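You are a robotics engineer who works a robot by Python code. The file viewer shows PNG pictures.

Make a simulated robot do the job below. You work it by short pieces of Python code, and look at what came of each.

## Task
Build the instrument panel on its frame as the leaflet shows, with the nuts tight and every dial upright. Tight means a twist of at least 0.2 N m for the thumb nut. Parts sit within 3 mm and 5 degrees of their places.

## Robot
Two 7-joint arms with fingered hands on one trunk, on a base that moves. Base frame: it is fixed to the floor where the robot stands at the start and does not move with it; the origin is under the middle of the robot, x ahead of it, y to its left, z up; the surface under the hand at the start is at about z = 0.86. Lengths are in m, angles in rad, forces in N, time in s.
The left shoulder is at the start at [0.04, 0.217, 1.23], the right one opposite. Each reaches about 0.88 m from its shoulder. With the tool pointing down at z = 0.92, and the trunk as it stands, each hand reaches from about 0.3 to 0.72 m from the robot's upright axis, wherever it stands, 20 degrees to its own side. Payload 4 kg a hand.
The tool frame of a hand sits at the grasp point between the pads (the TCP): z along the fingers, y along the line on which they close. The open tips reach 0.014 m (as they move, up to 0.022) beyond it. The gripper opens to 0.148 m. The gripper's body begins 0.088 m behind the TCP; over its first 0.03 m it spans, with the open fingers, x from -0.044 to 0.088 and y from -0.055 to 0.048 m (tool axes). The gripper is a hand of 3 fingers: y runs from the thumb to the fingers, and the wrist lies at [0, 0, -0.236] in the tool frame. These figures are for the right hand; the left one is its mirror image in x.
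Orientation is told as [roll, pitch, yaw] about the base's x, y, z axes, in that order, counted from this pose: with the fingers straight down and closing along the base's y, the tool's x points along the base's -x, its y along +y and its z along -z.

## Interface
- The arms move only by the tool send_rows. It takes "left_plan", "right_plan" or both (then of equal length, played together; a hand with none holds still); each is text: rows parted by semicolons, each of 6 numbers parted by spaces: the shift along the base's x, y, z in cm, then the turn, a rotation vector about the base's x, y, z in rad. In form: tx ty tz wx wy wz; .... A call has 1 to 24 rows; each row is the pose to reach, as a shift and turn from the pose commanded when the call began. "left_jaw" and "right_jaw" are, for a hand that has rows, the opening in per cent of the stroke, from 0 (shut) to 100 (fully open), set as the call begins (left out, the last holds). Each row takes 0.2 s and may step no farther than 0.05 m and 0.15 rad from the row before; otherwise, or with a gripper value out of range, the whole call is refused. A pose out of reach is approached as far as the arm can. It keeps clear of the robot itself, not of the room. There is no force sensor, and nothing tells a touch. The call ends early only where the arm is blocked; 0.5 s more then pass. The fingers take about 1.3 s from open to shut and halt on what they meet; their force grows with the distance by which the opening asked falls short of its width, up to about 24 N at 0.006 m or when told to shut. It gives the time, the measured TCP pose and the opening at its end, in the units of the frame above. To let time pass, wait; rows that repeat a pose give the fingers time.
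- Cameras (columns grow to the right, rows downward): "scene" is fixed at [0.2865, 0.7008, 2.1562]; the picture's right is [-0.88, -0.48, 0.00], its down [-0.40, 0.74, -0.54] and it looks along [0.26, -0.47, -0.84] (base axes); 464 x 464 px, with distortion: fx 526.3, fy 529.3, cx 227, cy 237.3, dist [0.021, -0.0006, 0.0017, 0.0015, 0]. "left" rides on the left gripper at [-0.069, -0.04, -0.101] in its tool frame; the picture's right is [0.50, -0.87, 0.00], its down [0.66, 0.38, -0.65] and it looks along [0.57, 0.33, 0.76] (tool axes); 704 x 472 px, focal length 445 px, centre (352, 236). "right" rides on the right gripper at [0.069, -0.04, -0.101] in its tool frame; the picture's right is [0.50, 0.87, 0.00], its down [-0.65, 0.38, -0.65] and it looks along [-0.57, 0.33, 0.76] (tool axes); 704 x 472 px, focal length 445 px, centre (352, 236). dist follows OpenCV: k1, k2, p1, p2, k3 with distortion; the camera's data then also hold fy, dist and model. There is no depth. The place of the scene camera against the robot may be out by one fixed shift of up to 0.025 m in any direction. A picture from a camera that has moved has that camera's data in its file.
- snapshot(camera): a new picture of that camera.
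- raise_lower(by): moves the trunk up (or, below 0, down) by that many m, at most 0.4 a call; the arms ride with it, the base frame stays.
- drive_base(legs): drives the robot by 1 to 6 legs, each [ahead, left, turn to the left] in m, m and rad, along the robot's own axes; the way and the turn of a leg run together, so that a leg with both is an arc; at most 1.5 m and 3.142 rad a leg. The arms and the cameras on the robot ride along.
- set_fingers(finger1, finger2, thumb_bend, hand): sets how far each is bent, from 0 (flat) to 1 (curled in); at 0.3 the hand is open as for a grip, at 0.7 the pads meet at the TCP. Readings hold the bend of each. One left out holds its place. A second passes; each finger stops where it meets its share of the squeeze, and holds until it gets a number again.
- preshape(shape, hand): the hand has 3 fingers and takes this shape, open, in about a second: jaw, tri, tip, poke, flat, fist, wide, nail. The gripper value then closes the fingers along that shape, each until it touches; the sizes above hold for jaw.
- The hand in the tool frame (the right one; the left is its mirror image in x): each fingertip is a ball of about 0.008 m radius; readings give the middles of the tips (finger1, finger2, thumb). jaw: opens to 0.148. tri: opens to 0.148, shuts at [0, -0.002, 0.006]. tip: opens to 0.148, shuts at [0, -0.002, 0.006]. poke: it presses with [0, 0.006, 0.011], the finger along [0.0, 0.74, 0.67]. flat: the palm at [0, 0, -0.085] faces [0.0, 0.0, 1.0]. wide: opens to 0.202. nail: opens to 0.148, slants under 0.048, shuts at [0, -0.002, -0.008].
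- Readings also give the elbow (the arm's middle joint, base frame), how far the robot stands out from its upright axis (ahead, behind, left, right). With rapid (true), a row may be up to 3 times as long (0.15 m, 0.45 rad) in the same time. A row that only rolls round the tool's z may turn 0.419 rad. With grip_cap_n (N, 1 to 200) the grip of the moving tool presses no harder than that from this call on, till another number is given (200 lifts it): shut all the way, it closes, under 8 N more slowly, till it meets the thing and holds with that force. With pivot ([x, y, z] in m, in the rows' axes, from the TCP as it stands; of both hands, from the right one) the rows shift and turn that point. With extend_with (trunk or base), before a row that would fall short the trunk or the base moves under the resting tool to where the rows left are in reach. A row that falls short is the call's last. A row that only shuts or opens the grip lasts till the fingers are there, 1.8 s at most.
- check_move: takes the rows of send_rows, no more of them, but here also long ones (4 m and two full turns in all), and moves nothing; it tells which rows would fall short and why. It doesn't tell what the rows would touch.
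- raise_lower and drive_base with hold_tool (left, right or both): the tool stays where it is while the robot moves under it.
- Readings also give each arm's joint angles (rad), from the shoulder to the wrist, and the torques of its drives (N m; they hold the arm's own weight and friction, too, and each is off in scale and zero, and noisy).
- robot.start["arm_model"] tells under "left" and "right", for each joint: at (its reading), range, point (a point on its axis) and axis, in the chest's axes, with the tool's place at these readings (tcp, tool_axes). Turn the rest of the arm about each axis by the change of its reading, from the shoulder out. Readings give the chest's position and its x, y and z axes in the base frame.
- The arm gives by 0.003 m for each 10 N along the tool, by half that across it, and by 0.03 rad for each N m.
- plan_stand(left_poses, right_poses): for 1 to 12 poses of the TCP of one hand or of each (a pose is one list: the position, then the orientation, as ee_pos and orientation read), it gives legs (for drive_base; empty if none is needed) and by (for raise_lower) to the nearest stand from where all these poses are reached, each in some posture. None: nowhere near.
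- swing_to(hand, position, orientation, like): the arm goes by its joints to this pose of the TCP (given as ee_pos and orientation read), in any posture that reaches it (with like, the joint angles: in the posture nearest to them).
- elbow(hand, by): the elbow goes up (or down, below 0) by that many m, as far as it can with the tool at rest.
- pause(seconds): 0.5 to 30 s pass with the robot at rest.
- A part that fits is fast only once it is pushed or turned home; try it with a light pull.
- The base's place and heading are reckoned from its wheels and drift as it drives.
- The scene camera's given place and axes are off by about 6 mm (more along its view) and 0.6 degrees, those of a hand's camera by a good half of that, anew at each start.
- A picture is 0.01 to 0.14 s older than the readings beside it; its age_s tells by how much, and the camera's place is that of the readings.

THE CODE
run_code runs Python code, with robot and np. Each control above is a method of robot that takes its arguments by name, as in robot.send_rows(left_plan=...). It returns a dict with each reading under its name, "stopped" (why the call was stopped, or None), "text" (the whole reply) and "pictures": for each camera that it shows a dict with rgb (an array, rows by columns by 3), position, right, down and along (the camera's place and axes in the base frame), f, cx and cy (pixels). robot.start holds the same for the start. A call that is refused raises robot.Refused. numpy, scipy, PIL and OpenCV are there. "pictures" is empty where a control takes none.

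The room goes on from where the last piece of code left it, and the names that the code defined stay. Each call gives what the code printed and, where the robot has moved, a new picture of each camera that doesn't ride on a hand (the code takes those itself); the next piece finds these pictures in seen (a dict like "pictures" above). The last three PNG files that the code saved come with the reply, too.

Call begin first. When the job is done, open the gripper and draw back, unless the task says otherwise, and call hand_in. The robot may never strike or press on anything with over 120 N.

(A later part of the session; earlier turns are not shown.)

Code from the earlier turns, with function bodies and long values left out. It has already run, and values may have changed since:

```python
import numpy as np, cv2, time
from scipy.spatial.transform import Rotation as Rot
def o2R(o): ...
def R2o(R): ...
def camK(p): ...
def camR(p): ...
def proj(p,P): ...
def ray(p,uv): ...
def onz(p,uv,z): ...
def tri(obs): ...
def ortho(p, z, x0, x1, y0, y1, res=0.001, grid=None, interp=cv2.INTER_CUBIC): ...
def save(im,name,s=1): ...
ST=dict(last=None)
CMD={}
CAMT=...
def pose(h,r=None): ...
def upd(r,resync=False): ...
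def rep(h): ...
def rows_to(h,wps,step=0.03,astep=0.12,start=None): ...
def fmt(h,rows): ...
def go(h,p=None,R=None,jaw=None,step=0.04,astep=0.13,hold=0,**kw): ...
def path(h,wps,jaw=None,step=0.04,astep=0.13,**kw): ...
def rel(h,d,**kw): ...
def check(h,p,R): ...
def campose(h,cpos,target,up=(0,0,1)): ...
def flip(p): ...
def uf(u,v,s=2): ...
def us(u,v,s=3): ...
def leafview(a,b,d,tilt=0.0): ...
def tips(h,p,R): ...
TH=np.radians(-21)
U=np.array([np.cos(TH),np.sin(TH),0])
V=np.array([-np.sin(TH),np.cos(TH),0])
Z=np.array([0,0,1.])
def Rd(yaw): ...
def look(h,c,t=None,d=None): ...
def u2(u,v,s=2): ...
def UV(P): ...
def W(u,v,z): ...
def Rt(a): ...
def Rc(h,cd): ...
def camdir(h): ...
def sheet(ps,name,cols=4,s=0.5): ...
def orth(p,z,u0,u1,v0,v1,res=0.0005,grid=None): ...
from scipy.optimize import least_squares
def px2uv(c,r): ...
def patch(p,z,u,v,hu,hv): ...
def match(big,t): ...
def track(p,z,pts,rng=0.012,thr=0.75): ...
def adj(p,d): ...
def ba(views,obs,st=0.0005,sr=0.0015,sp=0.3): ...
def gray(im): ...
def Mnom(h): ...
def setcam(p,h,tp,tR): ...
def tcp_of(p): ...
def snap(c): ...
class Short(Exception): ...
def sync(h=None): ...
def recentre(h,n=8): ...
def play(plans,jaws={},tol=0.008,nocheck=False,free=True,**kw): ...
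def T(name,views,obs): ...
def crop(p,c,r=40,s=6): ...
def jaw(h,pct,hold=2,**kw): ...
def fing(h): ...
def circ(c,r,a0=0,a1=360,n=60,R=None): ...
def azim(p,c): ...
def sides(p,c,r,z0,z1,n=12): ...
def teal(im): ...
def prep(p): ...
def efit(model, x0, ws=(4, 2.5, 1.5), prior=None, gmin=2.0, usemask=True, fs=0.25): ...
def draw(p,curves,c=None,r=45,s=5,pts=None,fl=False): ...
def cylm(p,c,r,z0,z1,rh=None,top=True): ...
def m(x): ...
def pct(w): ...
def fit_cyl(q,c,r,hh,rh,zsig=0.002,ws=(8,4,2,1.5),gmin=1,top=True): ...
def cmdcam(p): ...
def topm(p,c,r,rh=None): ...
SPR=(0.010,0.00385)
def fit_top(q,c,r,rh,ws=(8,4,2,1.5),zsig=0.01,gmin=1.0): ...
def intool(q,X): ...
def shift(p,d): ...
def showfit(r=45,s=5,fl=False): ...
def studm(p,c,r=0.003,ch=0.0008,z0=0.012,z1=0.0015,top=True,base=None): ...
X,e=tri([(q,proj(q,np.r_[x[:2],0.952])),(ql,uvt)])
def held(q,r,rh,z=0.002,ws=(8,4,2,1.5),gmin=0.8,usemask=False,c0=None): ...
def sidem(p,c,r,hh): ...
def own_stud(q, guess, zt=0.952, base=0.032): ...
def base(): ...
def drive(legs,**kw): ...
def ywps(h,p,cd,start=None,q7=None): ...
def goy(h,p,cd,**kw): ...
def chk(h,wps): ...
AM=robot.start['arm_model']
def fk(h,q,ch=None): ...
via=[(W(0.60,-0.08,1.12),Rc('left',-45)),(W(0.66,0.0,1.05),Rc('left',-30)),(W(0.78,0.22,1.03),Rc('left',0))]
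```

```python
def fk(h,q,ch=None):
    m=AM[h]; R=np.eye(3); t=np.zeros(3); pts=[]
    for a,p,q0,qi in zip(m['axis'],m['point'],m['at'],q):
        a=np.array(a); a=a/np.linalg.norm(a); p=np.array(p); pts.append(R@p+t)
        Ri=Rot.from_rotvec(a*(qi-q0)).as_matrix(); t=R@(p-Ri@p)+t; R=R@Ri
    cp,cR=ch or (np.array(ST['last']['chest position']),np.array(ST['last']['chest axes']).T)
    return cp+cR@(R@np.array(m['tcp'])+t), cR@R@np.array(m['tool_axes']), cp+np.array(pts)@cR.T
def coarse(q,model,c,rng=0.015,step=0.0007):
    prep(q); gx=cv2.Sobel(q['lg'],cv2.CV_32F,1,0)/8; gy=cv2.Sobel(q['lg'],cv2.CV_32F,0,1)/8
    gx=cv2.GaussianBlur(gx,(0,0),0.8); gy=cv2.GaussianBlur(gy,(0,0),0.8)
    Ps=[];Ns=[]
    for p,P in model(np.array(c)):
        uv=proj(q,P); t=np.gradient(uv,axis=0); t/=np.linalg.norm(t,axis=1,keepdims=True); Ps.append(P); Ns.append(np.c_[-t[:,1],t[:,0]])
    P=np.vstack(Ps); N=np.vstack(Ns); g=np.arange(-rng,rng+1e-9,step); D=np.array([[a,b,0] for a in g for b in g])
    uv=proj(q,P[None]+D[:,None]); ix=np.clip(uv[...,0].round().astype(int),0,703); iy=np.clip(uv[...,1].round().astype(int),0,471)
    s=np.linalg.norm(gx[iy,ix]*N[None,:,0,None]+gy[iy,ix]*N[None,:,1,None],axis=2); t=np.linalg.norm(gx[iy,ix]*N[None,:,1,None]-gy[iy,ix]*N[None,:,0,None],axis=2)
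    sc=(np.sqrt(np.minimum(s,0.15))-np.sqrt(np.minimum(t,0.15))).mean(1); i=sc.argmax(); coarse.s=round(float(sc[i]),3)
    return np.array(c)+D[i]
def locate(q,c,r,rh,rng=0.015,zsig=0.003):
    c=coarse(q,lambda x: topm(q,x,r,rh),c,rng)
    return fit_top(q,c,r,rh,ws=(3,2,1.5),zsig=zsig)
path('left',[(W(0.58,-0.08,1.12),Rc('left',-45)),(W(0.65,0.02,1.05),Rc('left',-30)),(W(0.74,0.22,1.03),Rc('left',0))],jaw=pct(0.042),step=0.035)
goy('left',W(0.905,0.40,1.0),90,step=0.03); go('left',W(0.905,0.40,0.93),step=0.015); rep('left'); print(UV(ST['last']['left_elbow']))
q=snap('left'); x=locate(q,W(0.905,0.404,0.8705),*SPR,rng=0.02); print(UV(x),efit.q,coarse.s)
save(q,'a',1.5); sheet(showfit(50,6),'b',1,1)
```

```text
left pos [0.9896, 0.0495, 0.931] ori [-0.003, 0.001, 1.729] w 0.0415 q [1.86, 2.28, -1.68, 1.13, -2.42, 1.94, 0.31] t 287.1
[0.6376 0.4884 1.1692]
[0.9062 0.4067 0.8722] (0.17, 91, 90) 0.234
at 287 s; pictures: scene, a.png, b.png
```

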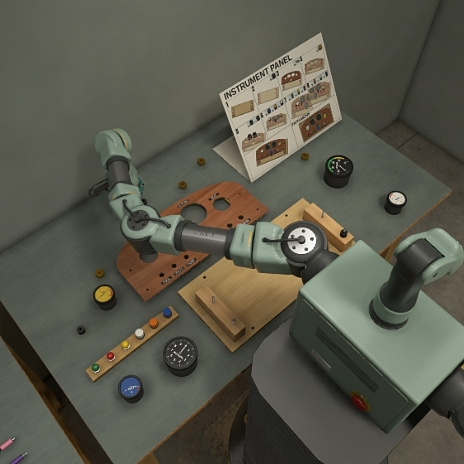

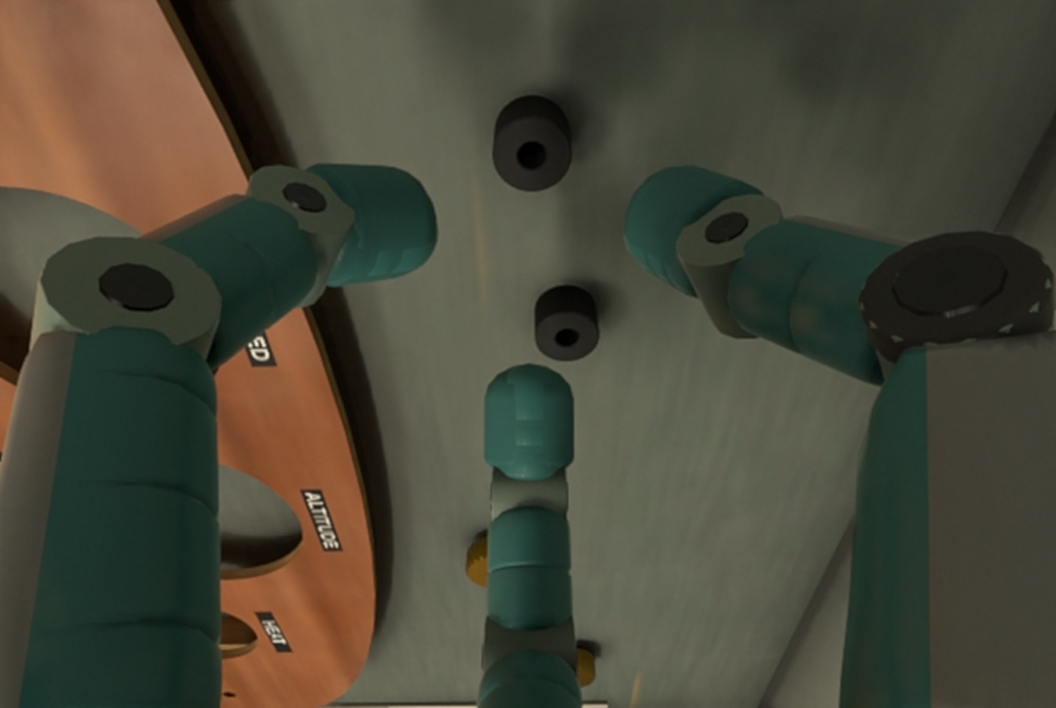

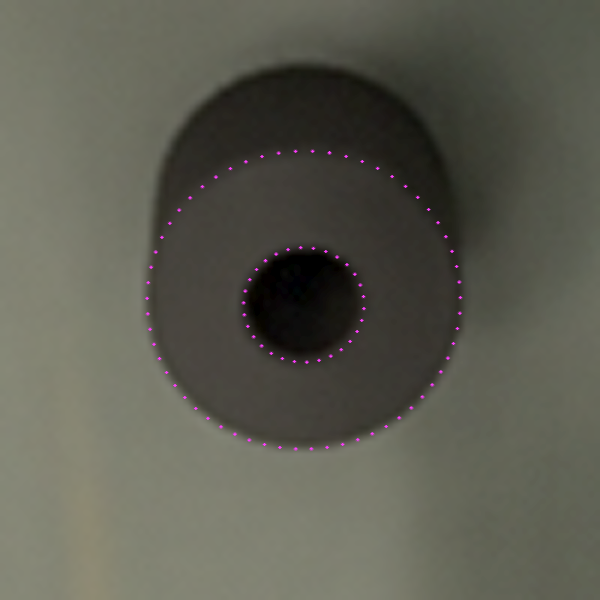

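```python
def pick(h,c,r,rh,dz=0.0028,cap=8,wopen=None,hov=(0.032,0.014),lift=0.03,rng=0.008):
    ims=[]; c=np.array(c); zt=c[2]
    go(h,[c[0],c[1],c[2]+hov[0]],step=0.012,jaw=None if wopen is None else pct(wopen))
    for k,hv in enumerate(list(hov[1:])+[dz]):
        q=snap(h); c=locate(q,[c[0],c[1],zt],r,rh,rng=rng,zsig=0.002); d=c-tcp_of(q)[0]; print('obj',UV(c),'rel',(d*1000).round(1),efit.q,coarse.s); ims+=showfit(75,4)
        assert coarse.s>0.06 and abs(c[2]-zt)<0.004 and np.hypot(*d[:2])<0.009,'not found as expected'
        d[2]=(d[2]+zt-tcp_of(q)[0][2])/2
        if np.hypot(*d[:2])>0.003: rel(h,[d[0],d[1],0]); d[:2]=0
        rel(h,[d[0],d[1],d[2]+hv],step=0.005)
    jaw(h,0,hold=3,grip_cap_n=cap); fing(h)
    rel(h,[0,0,lift],step=0.008)
    q=snap(h); x=held(q,r,rh,z=dz); o=intool(q,x); print('held',(o*1000).round(2),efit.q); fing(h); ims+=showfit(75,4)
    sheet(ims,'a',3,1); return o
o=pick('left',[x[0],x[1],0.871],*SPR,wopen=0.036)
```

```text
obj [0.9057 0.4071 0.875 ] rel [ -0.1  -1.  -28.9] (0.25, 87, 90) 0.226
obj [0.9057 0.4066 0.8747] rel [ -0.3   0.6 -12.9] (0.14, 86, 90) 0.219
left jaw w 0.0158 bend [0.66, 0.66, 0.66] tips [[-14.1, 7.7, 6.4], [13.7, 8.0, 5.3], [0.4, -15.1, 6.1]] r [16.1 15.9 15.1]
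held [-0.42  0.39  0.04] (0.31, 87, 90)
left jaw w 0.016 bend [0.66, 0.66, 0.66] tips [[-13.8, 8.6, 5.2], [12.6, 7.9, 5.1], [0.4, -13.8, 5.4]] r [16.3 14.9 13.8]
at 293 s; pictures: scene, a.png
```

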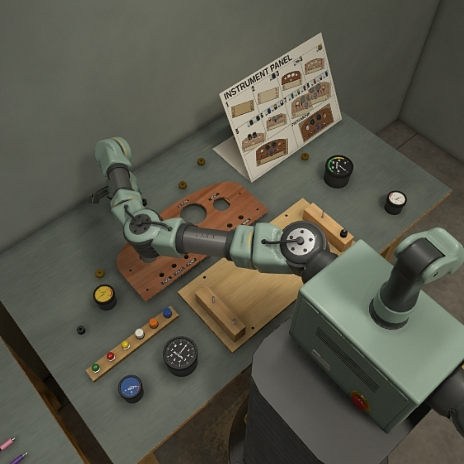

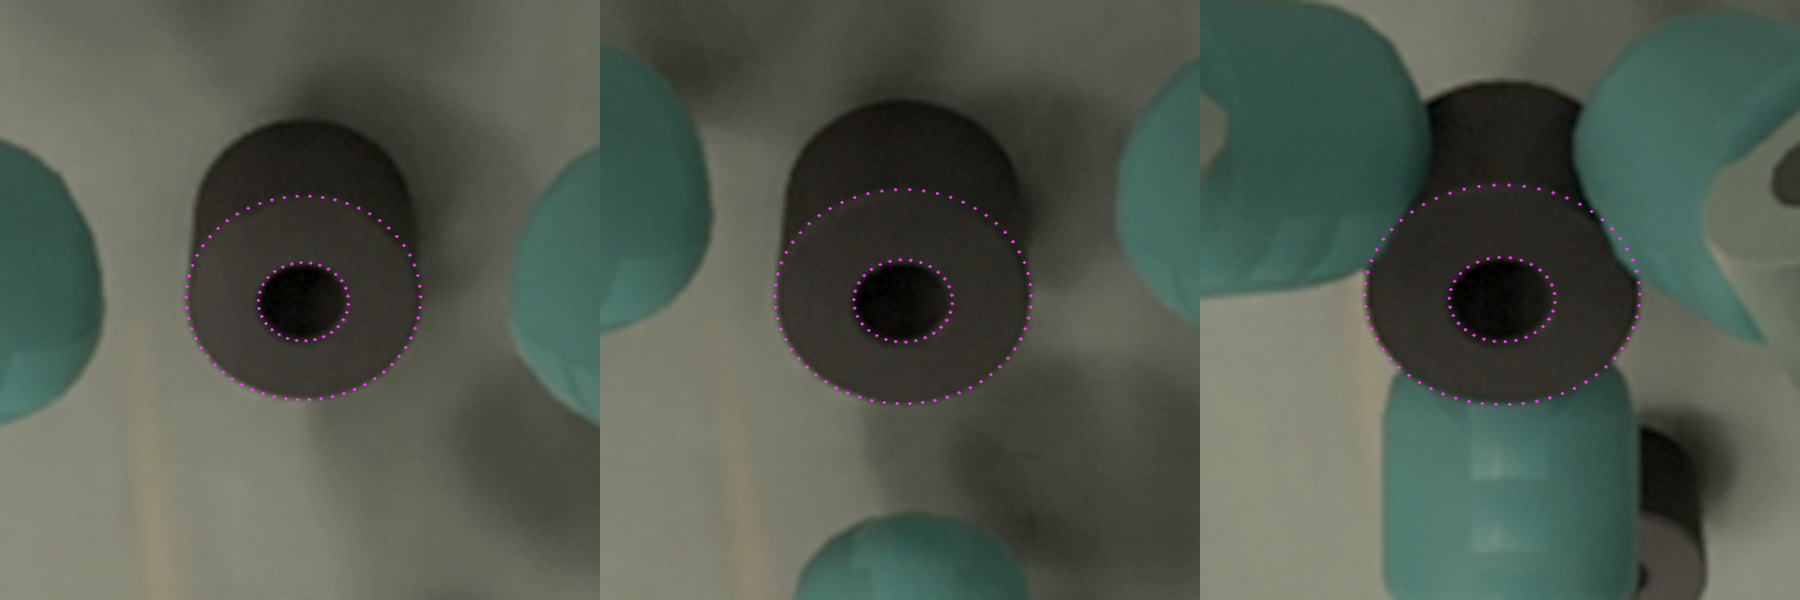

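```python
go('left',CMD['left'][0]*[1,1,0]+[0,0,1.02],step=0.025)
wp=[(W(0.74,0.22,1.03),Rc('left',30)),(W(0.60,0.04,1.03),Rc('left',0)),(W(0.50,0.002,1.02),Rc('left',0))]
print(chk('left',wp+[(W(0.50,0.002,0.99),Rc('left',0)),(W(0.50,0.002,0.99),Rc('left',-90)),(W(0.50,0.002,0.935),Rc('left',-90))]))
path('left',wp,step=0.03); go('left',W(0.50,0.002,0.993),step=0.01); rep('left')
qa=snap('left'); goy('left',None,-90); qb=snap('left'); rep('left')
sheet([qa,qb],'a',2,1)
```

```text
left hand would fall short: row 5, 6 (row 5: joint 5, 7 at its end (1 is at the shoulder); short by 0.001 m and 1.885 rad; another posture of the arm reaches the last pose; with extend_with the robot looks for a place from which the rows are in reach)
left pos [0.467, -0.1759, 0.9938] ori [0.001, 0.002, 0.158] w 0.0161 q [1.48, 1.43, -1.49, 2.34, -2.21, 1.9, 0.82] t 301.6
left pos [0.4698, -0.1783, 0.9937] ori [-0.003, 0.001, -1.415] w 0.016 q [1.51, 1.42, -1.53, 2.34, -2.2, 1.89, -0.75] t 304.8
at 305 s; pictures: scene, a.png
```

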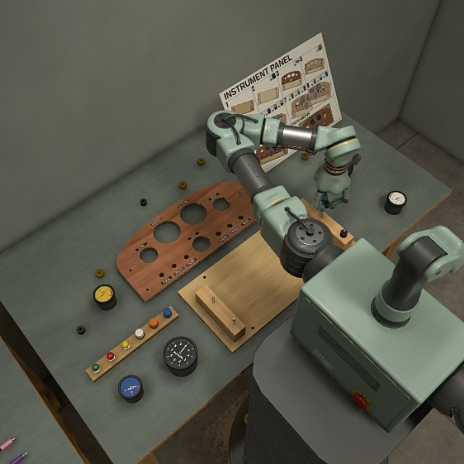

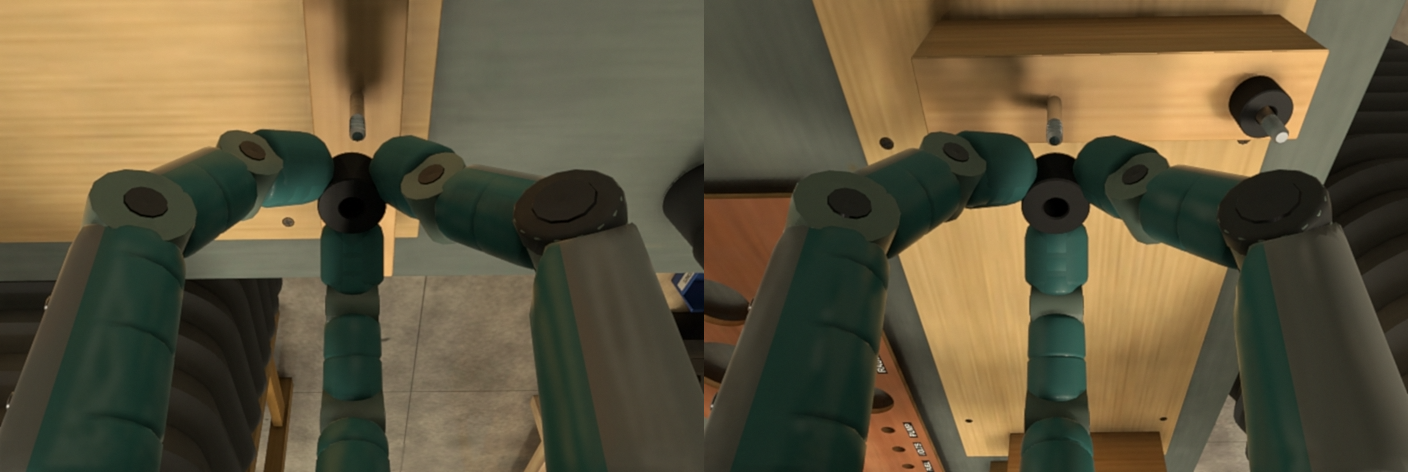

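```python
def stm(q,x): return studm(q,x,0.00295,0.0011,z0=0.010)
def find_stud(q,c,rng=0.012):
    c=coarse(q,lambda x: stm(q,x),c,rng,0.0004); zt=c[2]
    x=efit(lambda x: stm(q,np.r_[x,zt]),c[:2],ws=(2.5,1.5,1.5),prior=[.01,.01],usemask=False); return np.r_[x,zt]
ims=[];ob=[]
for qq in (qa,qb):
    x=find_stud(qq,W(0.5,0.001,0.952),0.007); print(UV(x),efit.q,coarse.s); ims+=showfit(25,8); ob.append((qq,proj(qq,x)))
X,e=tri(ob); print('tri',UV(X),e)
xf=x; xn=find_stud(qb,W(0.42,0.0,0.952),0.007); ims+=showfit(25,8); print(UV(xn),np.linalg.norm(xn-xf))
for qq,(p_,uv) in zip((qa,qb),ob):
    sx=held(qq,*SPR,z=0); print(intool(qq,sx)*1000,efit.q,'spacer-stud',UV(sx-onz(qq,uv,X[2]))); ims+=showfit(50,4)
sheet(ims,'a',3,1)
```

```text
Traceback (most recent call last):
  File "code49", line 8, in <module>
    x=find_stud(qq,W(0.5,0.001,0.952),0.007); print(UV(x),efit.q,coarse.s); ims+=showfit(25,8); ob.append((qq,proj(qq,x)))
  File "code49", line 5, in find_stud
    x=efit(lambda x: stm(q,np.r_[x,zt]),c[:2],ws=(2.5,1.5,1.5),prior=[.01,.01],usemask=False); return np.r_[x,zt]
  File "code29", line 36, in efit
    s_=least_squares(f,x,loss='cauchy' if w<3 else 'soft_l1',f_scale=fs if w<3 else 0.6,x_scale=0.001); x=s_.x
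ValueError: could not broadcast input array from shape (29,) into shape (38,)
at 305 s; pictures: none, as the robot has not moved
```

```python
def studm(p,c,r=0.003,ch=0.0008,z0=0.012,z1=0.0015,top=True,base=None):
    a=azim(p,c); o=[(p,s) for s in sides(p,c,r,c[2]-z0,c[2]-z1,10)]
    if top: o.append((p,circ(c,r-ch,a+135,a+225,7)))
    if top and p['along'][2]<-0.6: o.append((p,circ(c,r-ch,a-70,a+70,10)))
    if base: o.append((p,circ([c[0],c[1],c[2]-base],r,a-50,a+50,7)))
    return o
_ls=least_squares
def least_squares(f,x0,**kw):
    x0=np.array(x0,float); s=_ls(lambda d: f(x0+d),np.zeros(len(x0)),**kw); s.x=s.x+x0; return s
ims=[];ob=[]
for qq in (qa,qb):
    x=find_stud(qq,W(0.5,0.001,0.952),0.007); print(UV(x),efit.q,coarse.s); ims+=showfit(25,8); ob.append((qq,proj(qq,x)))
X,e=tri(ob); print('tri',UV(X),e)
xf=x; xn=find_stud(qb,W(0.42,0.0,0.952),0.007); ims+=showfit(25,8); print(UV(xn),np.linalg.norm(xn-xf))
for qq,(p_,uv) in zip((qa,qb),ob):
    sx=held(qq,*SPR,z=0); print(intool(qq,sx)*1000,efit.q,'spacer-stud',UV(sx-onz(qq,uv,X[2]))); ims+=showfit(50,4)
sheet(ims,'a',3,1)
```

```text
[0.4991 0.0015 0.952 ] (0.13, 39, 37) 0.211
[0.5013 0.0028 0.952 ] (0.19, 36, 37) 0.201
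tri [0.5011 0.0013 0.9552] [array([ 0.6, -0.7]), array([0.6, 0.7])]
[0.4192 0.0015 0.952 ] 0.08209878910943427
[0.06899125 0.31931936 0.66398548] (0.25, 87, 90) spacer-stud [-0.0024  0.002   0.0383]
[0.41149264 0.43310854 0.90678946] (0.24, 85, 90) spacer-stud [-0.0005  0.0015  0.0373]
at 305 s; pictures: a.png
```

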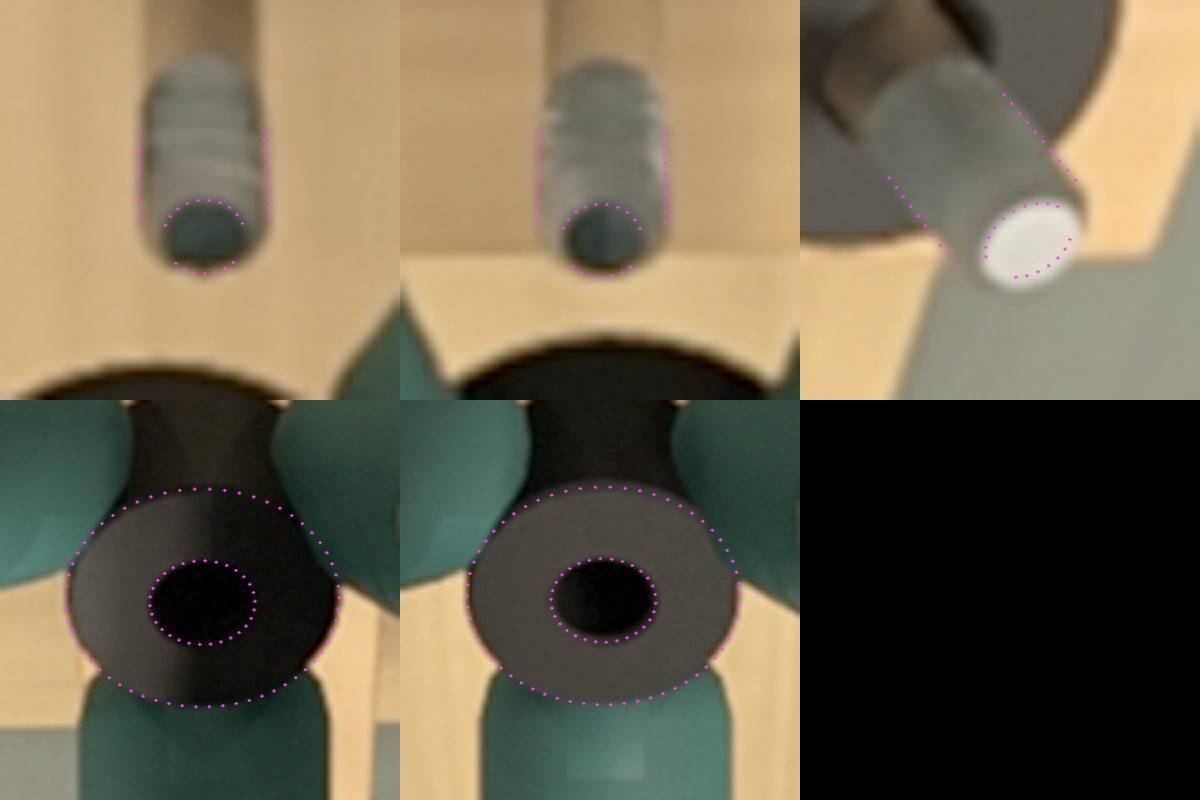

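```python
rel('left',W(0.0005,-0.0015,-0.002),hold=1)
q=snap('left'); xf=find_stud(q,W(0.501,0.0013,0.9553),0.004); sx=held(q,*SPR,z=0.0007); d=sx-xf; print(UV(d),intool(q,sx)*1000)
rel('left',[-d[0],-d[1],-(d[2]-0.014-0.003)],step=0.006)
q1_=snap('left')
rel('left',[0,0,-0.010],step=0.0025,free=False)
q=snap('left'); sx=held(q,*SPR,z=0.0007); print(UV(sx),intool(q,sx)*1000,efit.q)
sheet([crop(q1_,(352,180),60,5),crop(q,(352,180),60,5)],'a',2,1)
```

```text
[-0.0005  0.001   0.0351] [0.18813617 0.10890706 0.58856859]
[ 0.502  -0.0028  0.9696] [-1.97417798 -0.99641847 -2.7597883 ] (0.48, 84, 90)
at 308 s; pictures: scene, a.png
```

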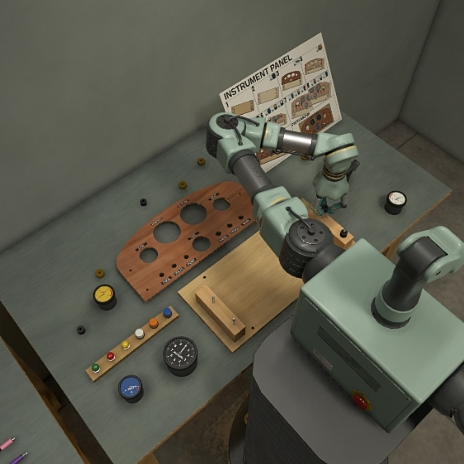

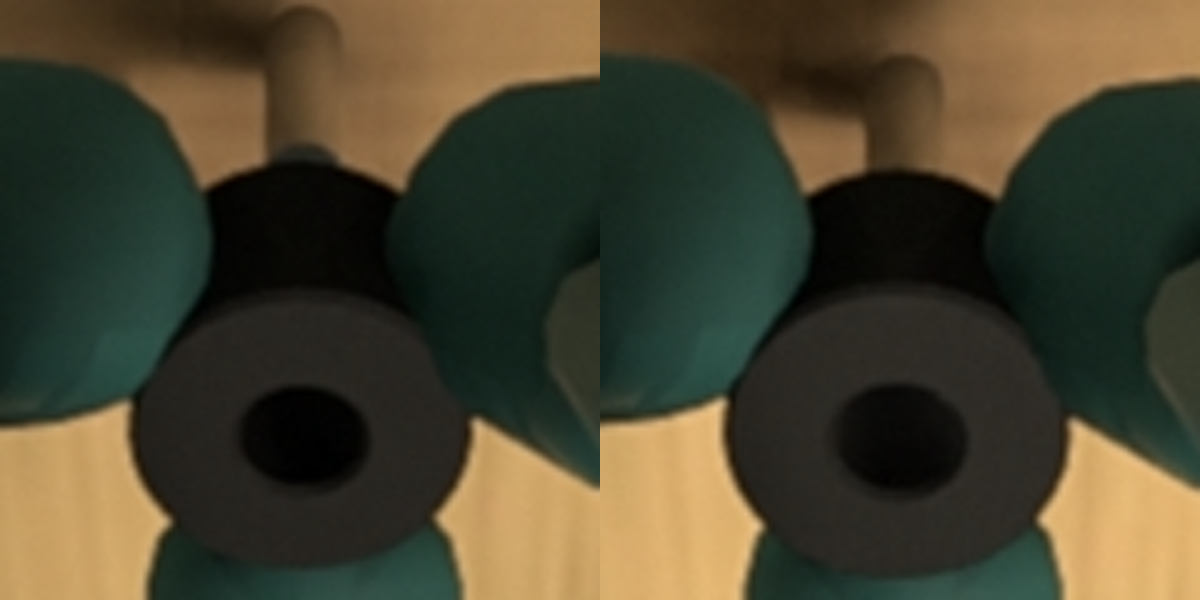

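```python
rep('left'); print(CMD['left'][0])
rel('left',[0,0,0.014],step=0.004)
rep('left'); print(CMD['left'][0])
q=snap('left'); sx=held(q,*SPR,z=0.0); print(UV(sx),intool(q,sx)*1000,efit.q); save(crop(q,(352,180),70,5),'a')
tgt=W(0.5,0.0,0.965)
print(UV(pose('right')[0]),camdir('right'),ST['last']['right_joint angles'])
for c in [W(0.22,-0.10,1.0),W(0.24,-0.16,1.0)]:
    p,R=campose('right',c,tgt,(0,0,1)); print(UV(p),R2o(R),tips('right',p,R)@np.array([U,V,Z]).T,chk('right',ywps('right',p+[0,0,0.15],-160)+[(p,R)]))
```

```text
left pos [0.4688, -0.181, 0.9659] ori [-0.003, 0.0, -1.411] w 0.0163 q [1.44, 1.42, -1.56, 2.32, -2.23, 1.8, -0.72] t 307.8
[ 0.46756448 -0.18000316  0.9628878 ]
left pos [0.4676, -0.1797, 0.9769] ori [-0.003, 0.002, -1.413] w 0.0164 q [1.46, 1.42, -1.54, 2.33, -2.22, 1.84, -0.73] t 309.1
[ 0.46756448 -0.18000316  0.9768878 ]
[ 0.5    -0.0009  0.9784] [-0.55455686 -1.02076844 -1.20529259] (0.31, 84, 90)
[-0.091  -0.0586  1.174 ] -109.32439255172622 [2.124, 0.866, -1.67, 2.128, -1.782, 2.037, -0.113]
[ 0.3395 -0.0571  0.9792] [ 0.42818636 -0.62356446 -0.68683873] [[ 0.32646584 -0.03732726  0.96589836]
 [ 0.36158678 -0.04970981  0.99188397]
 [ 0.34219094 -0.08073495  0.96622053]] every row is in reach
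[ 0.3481 -0.0933  0.9796] [ 0.43048897 -0.62595107 -0.4795545 ] [[ 0.33126388 -0.07658113  0.96626624]
 [ 0.36812074 -0.08146223  0.99233935]
 [ 0.35563779 -0.11579106  0.96658905]] every row is in reach
at 309 s; pictures: scene, a.png
```

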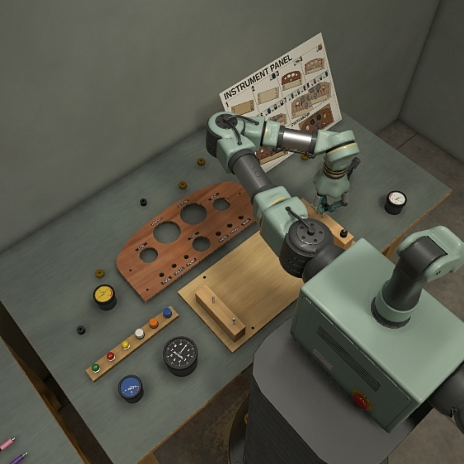

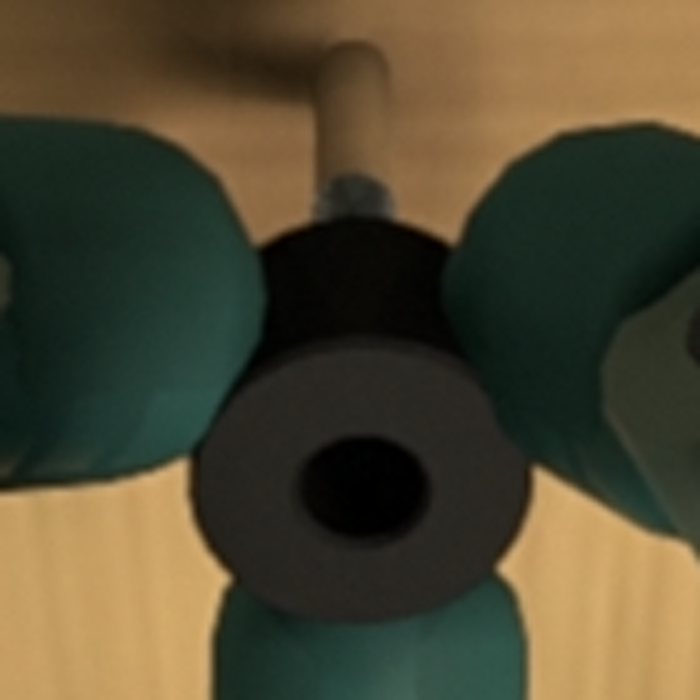

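```python
p,R=campose('right',W(0.20,-0.08,1.0),tgt,(0,0,1))
goy('right',p+W(-0.1,0,0.15),-165,jaw=100); go('right',p+W(-0.03,0,0.1),R); go('right',p,R,step=0.02); rep('right')
qr=snap('right'); save(flip(qr),'a',1.5); save(crop(qr,proj(qr,tgt),50,10)[::-1,::-1],'b')
```

```text
right pos [0.2843, -0.1587, 0.9797] ori [0.435, -0.624, -0.776] w 0.1479 q [1.18, 0.13, -1.37, 1.81, -2.1, 1.26, 1.49] t 315.9
at 316 s; pictures: scene, a.png, b.png
```

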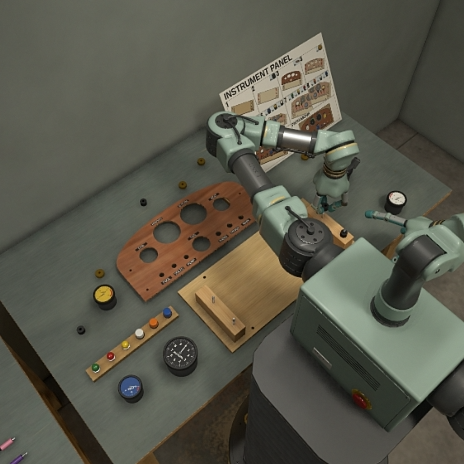

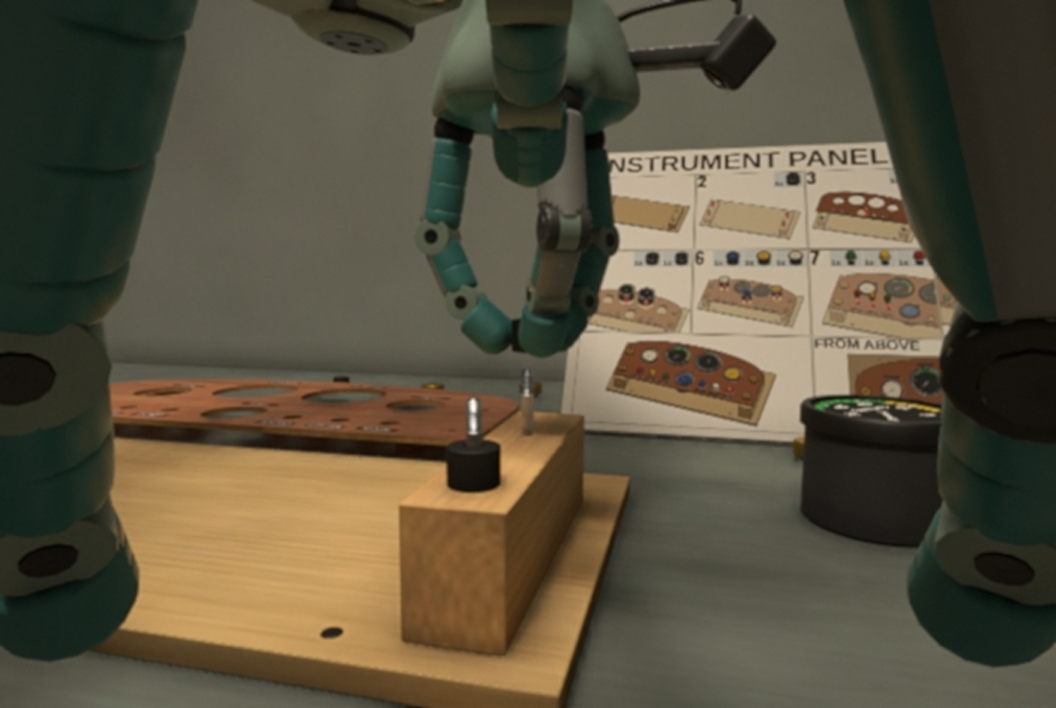

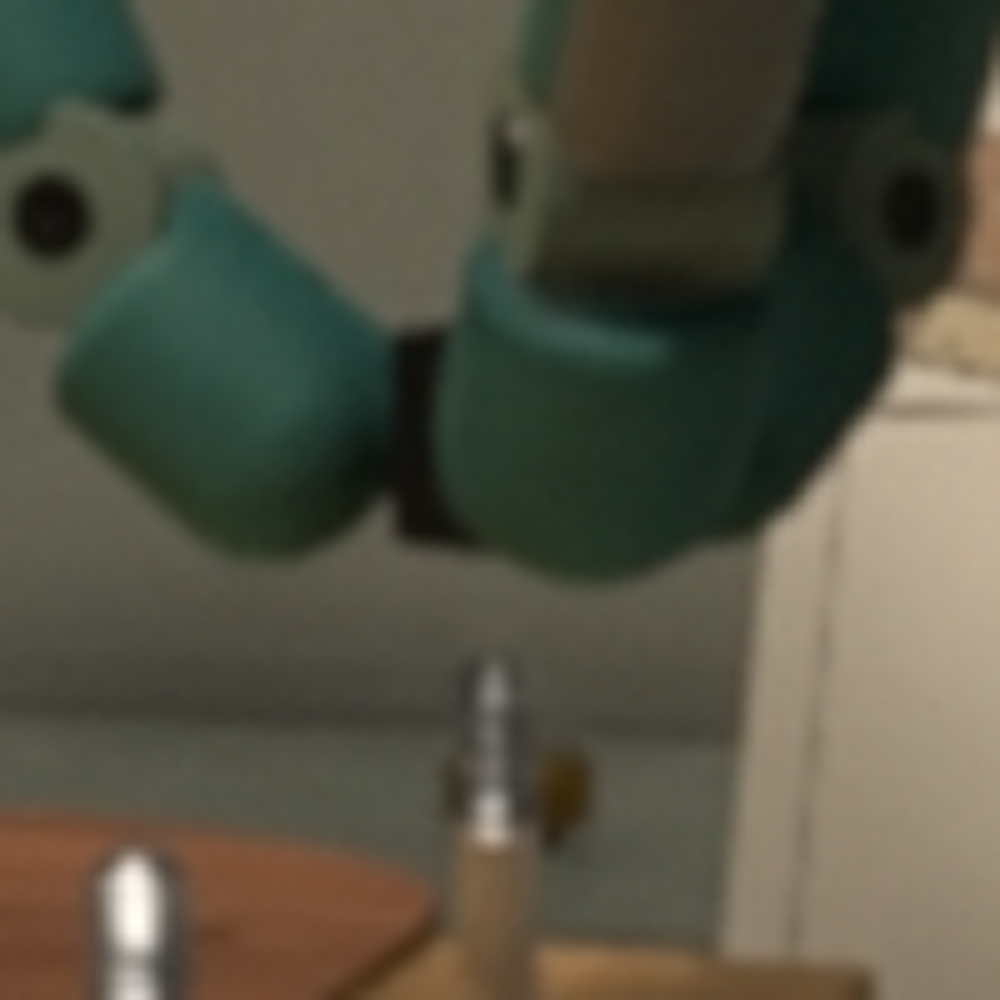

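```python
def latv(p,c): d=np.array(c)-p['position']; l=np.array([-d[1],d[0],0]); return l/np.linalg.norm(l)
def coarse2(q,model,c,e1,e2,r1,r2,step=0.0003):
    prep(q); gx=cv2.GaussianBlur(cv2.Sobel(q['lg'],cv2.CV_32F,1,0)/8,(0,0),0.5); gy=cv2.GaussianBlur(cv2.Sobel(q['lg'],cv2.CV_32F,0,1)/8,(0,0),0.5)
    Ps=[];Ns=[]
    for p,P in model(np.array(c)):
        uv=proj(q,P); t=np.gradient(uv,axis=0); t/=np.linalg.norm(t,axis=1,keepdims=True); Ps.append(P); Ns.append(np.c_[-t[:,1],t[:,0]])
    P=np.vstack(Ps); N=np.vstack(Ns); D=np.array([a*e1+b*e2 for a in np.arange(-r1,r1+1e-9,step) for b in np.arange(-r2,r2+1e-9,step)])
    uv=proj(q,P[None]+D[:,None]); ix=np.clip(uv[...,0].round().astype(int),0,703); iy=np.clip(uv[...,1].round().astype(int),0,471)
    s=np.linalg.norm(gx[iy,ix]*N[None,:,0,None]+gy[iy,ix]*N[None,:,1,None],axis=2); t=np.linalg.norm(gx[iy,ix]*N[None,:,1,None]-gy[iy,ix]*N[None,:,0,None],axis=2)
    sc=(np.sqrt(np.minimum(s,0.25))-np.sqrt(np.minimum(t,0.25))).mean(1); return np.array(c)+D[sc.argmax()]
def fit2(q,model,c,r1=0.004,r2=0.004,usemask=False):
    l=latv(q,c); c=coarse2(q,model,c,l,Z,r1,r2)
    x=efit(lambda x: model(c+l*x[0]+Z*x[1]),[0,0],ws=(2,1.5),prior=[.003,.003],usemask=usemask); return c+l*x[0]+Z*x[1]
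def side_stud(q,c,**k): return fit2(q,lambda x: studm(q,x,0.003,0.0011,z0=0.026,z1=0.003),c,**k)
def side_part(q,c,r,hh,sg,**k):
    # c: middle of the part's bottom; sg: which flank shows (+1/-1)
    def m(x):
        a=azim(q,x); return [(q,sides(q,x,r,x[2]+0.0008,x[2]+0.0045,8)[0 if sg>0 else 1]),(q,circ(x,r,a+sg*25,a+sg*65,8))]
    return fit2(q,m,c,**k)
def nudge(h,d,up=0.007):
    p=CMD[h][0]+np.array(d); return path(h,[(p+[0,0,up],None),(p,None)],step=0.0035)
l=latv(qr,tgt); st=side_stud(qr,W(0.5005,0.001,0.954)); ims=showfit(30,10,True)
pt=side_part(qr,st+[0,0,0.008]-l*0.003,0.010,0.014,-1); ims+=showfit(30,10,True); print(UV(l),'lat',(pt-st)@l*1000,'gap',(pt-st)[2]*1000)
d=-((pt-st)@l)*l; nudge('left',[d[0],d[1],-((pt-st)[2]-0.003)])
qr=snap('right'); st=side_stud(qr,st); pt=side_part(qr,st+[0,0,0.003],0.010,0.014,-1); ims+=showfit(30,10,True); print('lat',(pt-st)@l*1000,'gap',(pt-st)[2]*1000)
q=snap('left'); sx=held(q,*SPR,z=-0.001); sv=fit2(q,lambda x: studm(q,x,0.003,0.0011,z0=0.029,z1=0.014,top=False),W(0.501,0.0013,0.9553),r2=0); ims+=showfit(50,6)
print('own lat',(sx-sv)@latv(q,sv)*1000,UV(latv(q,sv)),intool(q,sx)*1000)
sheet(ims,'a',2,1)
```

```text
[-0.2586  0.966   0.    ] lat -2.697343676176088 gap 7.98555850867777
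lat 3.111499363496892 gap 3.71451832238201
own lat -0.2435514992649975 [-1.     -0.0074  0.    ] [-0.56661992 -0.57511292 -0.80737494]
at 317 s; pictures: scene, a.png
```

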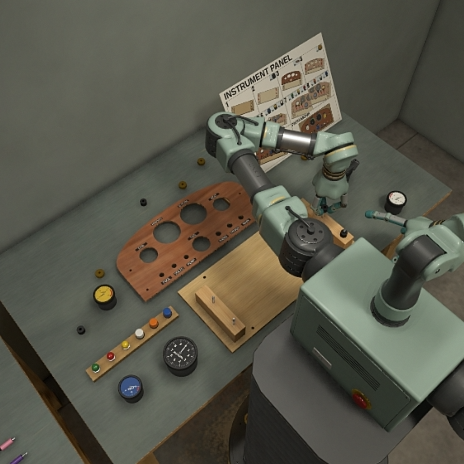

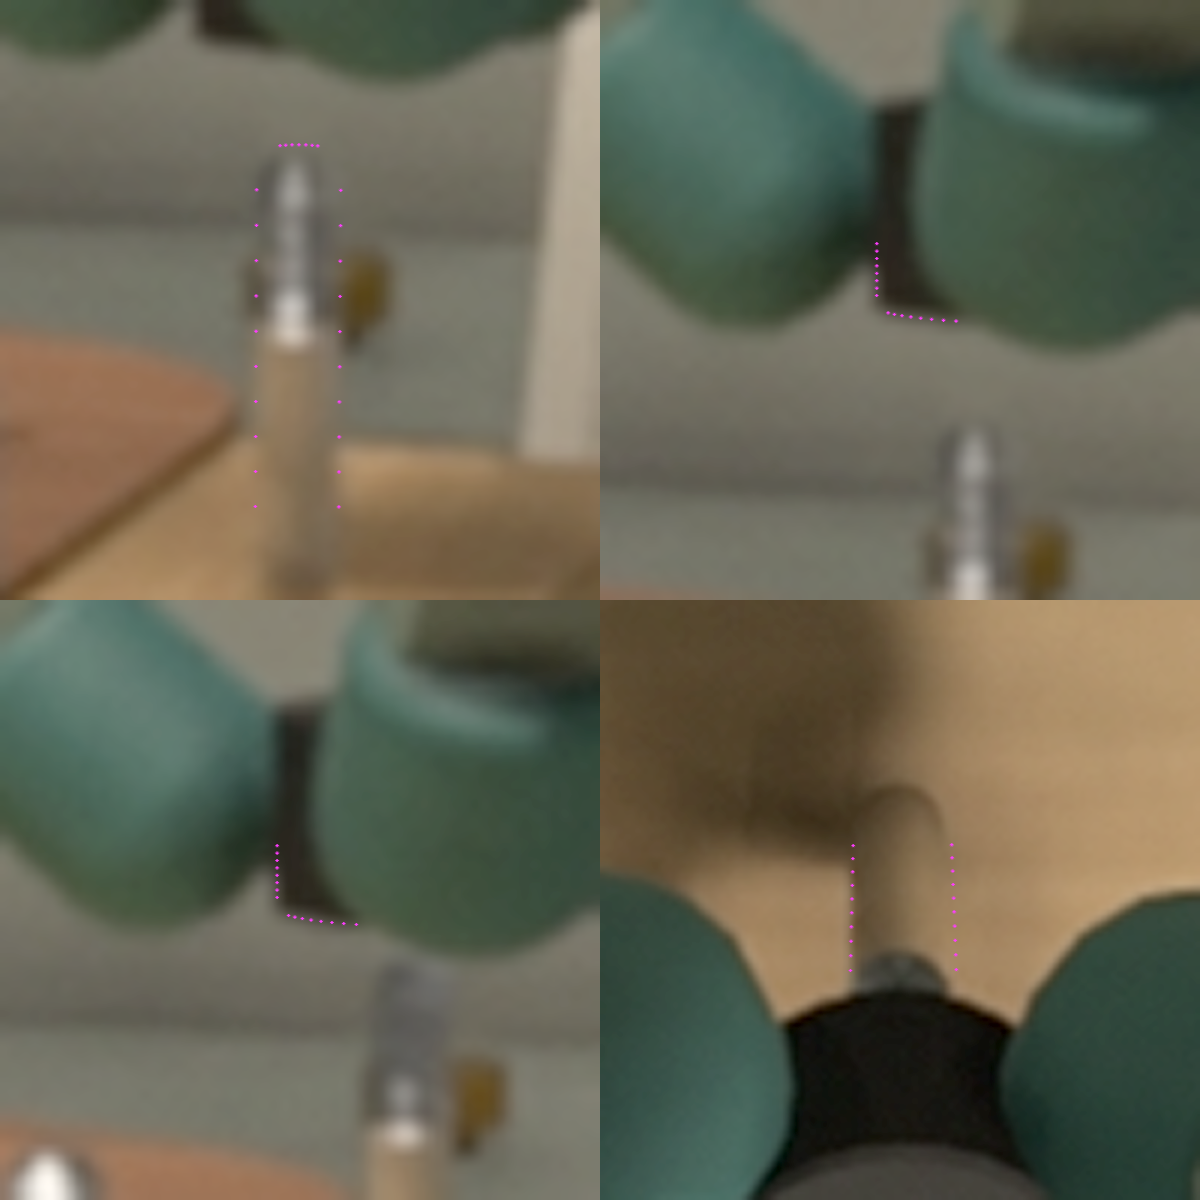

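```python
rel('left',l*0.0005+[0,0,-0.011],step=0.0025,free=False)
q=snap('left'); sx=held(q,*SPR,z=-0.001); print(UV(sx),intool(q,sx)*1000,efit.q); rep('left'); print(CMD['left'][0])
qr=snap('right')
sheet([crop(q,(352,180),60,5),crop(qr,proj(qr,tgt),60,5)[::-1,::-1]],'a',2,1)
```

```text
[0.5002 0.0024 0.9617] [-1.12037351 -0.63997863 -1.1670177 ] (0.37, 85, 90)
left pos [0.4689, -0.176, 0.9599] ori [-0.003, 0.002, -1.413] w 0.0167 q [1.41, 1.42, -1.56, 2.33, -2.25, 1.78, -0.69] t 318.5
[ 0.46789933 -0.1768234   0.96090224]
at 319 s; pictures: scene, a.png
```

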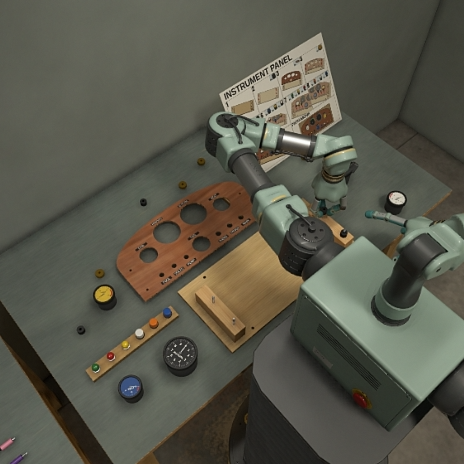

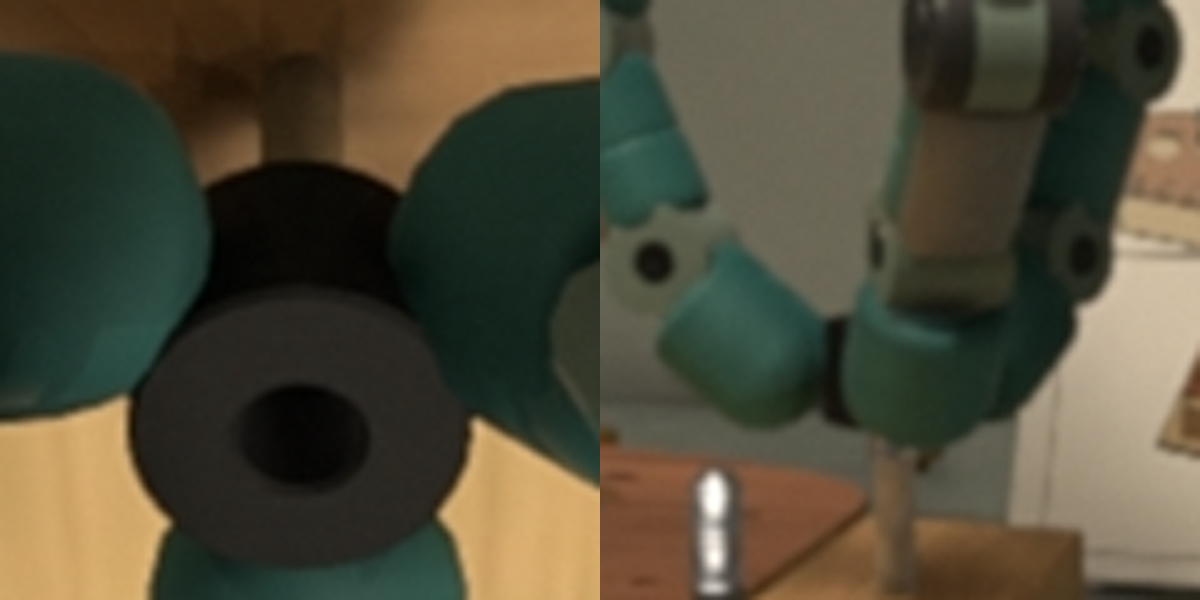

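```python
rel('left',[0,0,-0.021],step=0.004,free=False)
jaw('left',pct(0.042),hold=3); rel('left',[0,0,0.06],step=0.015)
qr=snap('right'); a=crop(qr,proj(qr,tgt-[0,0,0.02]),60,5)[::-1,::-1]
rel('right',W(-0.05,0,0.12)); go('right',W(-0.05,-0.08,1.15),Rc('right',-130))
goy('left',W(0.56,0.02,1.03),0)
path('left',[(W(0.62,0.05,1.03),None),(W(0.76,0.2,1.02),Rc('left',30))],step=0.03)
goy('left',W(0.888,0.212,0.99),90,step=0.03); go('left',W(0.888,0.212,0.925),step=0.015); rep('left')
q=snap('left'); save(a,'a'); save(q,'b',2)
```

```text
left pos [0.9056, -0.1202, 0.9252] ori [-0.004, -0.004, 1.724] w 0.0433 q [1.82, 2.0, -1.91, 1.28, -2.16, 1.72, 0.86] t 336.6
at 337 s; pictures: scene, a.png, b.png
```

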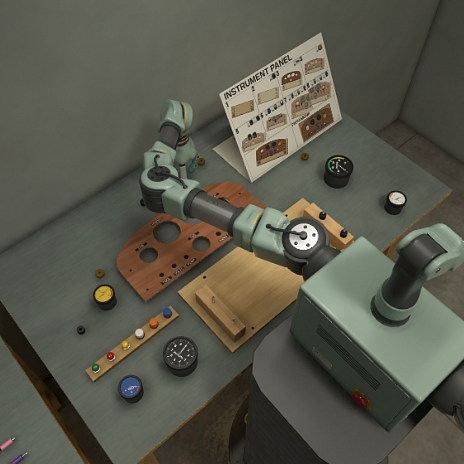

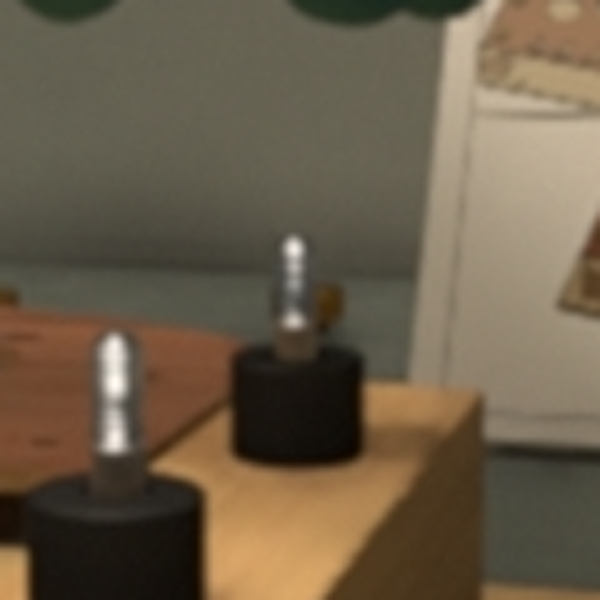

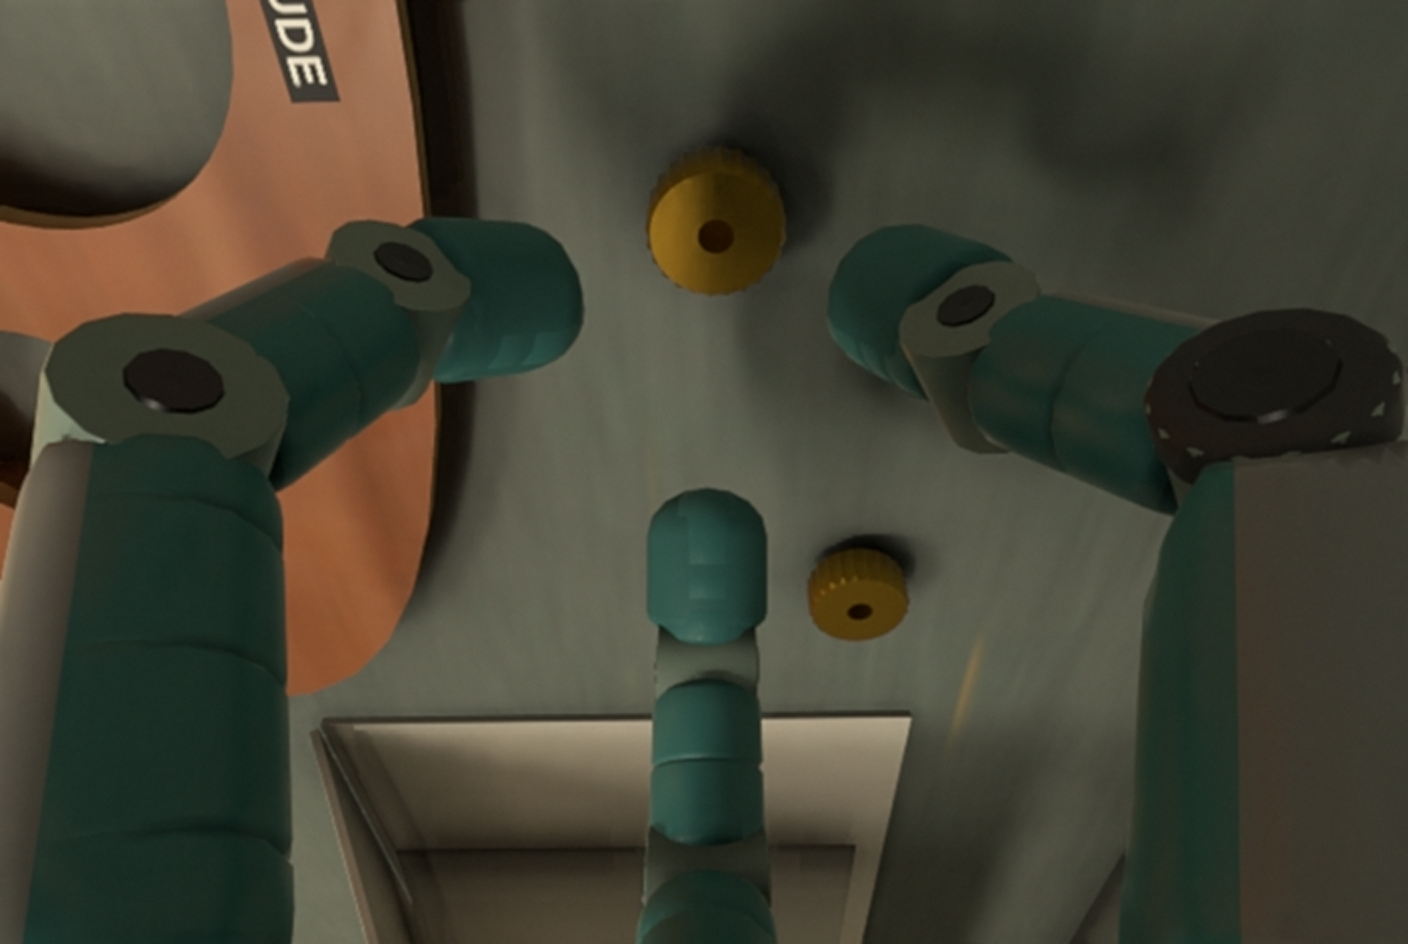

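```python
zt=0.8607
ims=[]
for uv in [(715,235),(859,611)]:
    c=onz(q,u2(*uv),zt+0.011)
    x=efit(lambda x: cylm(q,np.r_[x[:2],zt+x[3]],x[2],zt,zt+x[3],x[4]),np.r_[c[:2],0.013,0.011,0.0033],ws=(5,3,2,1.5),gmin=1); print(UV(np.r_[x[:2],0]),x[2:],efit.q); ims+=showfit(50,6)
sheet(ims,'a',2,1)
print(UV(onz(q,u2(322,719),zt)),UV(onz(q,u2(911,713),zt)))
```

```text
[0.89   0.2154 0.    ] [0.01236492 0.0121705  0.00336121] (0.14, 77, 96)
[0.9292 0.1058 0.    ] [0.01335468 0.00948291 0.00261355] (0.24, 83, 96)
[0.7623 0.0413 0.8607] [0.9539 0.0434 0.8607]
at 337 s; pictures: a.png
```

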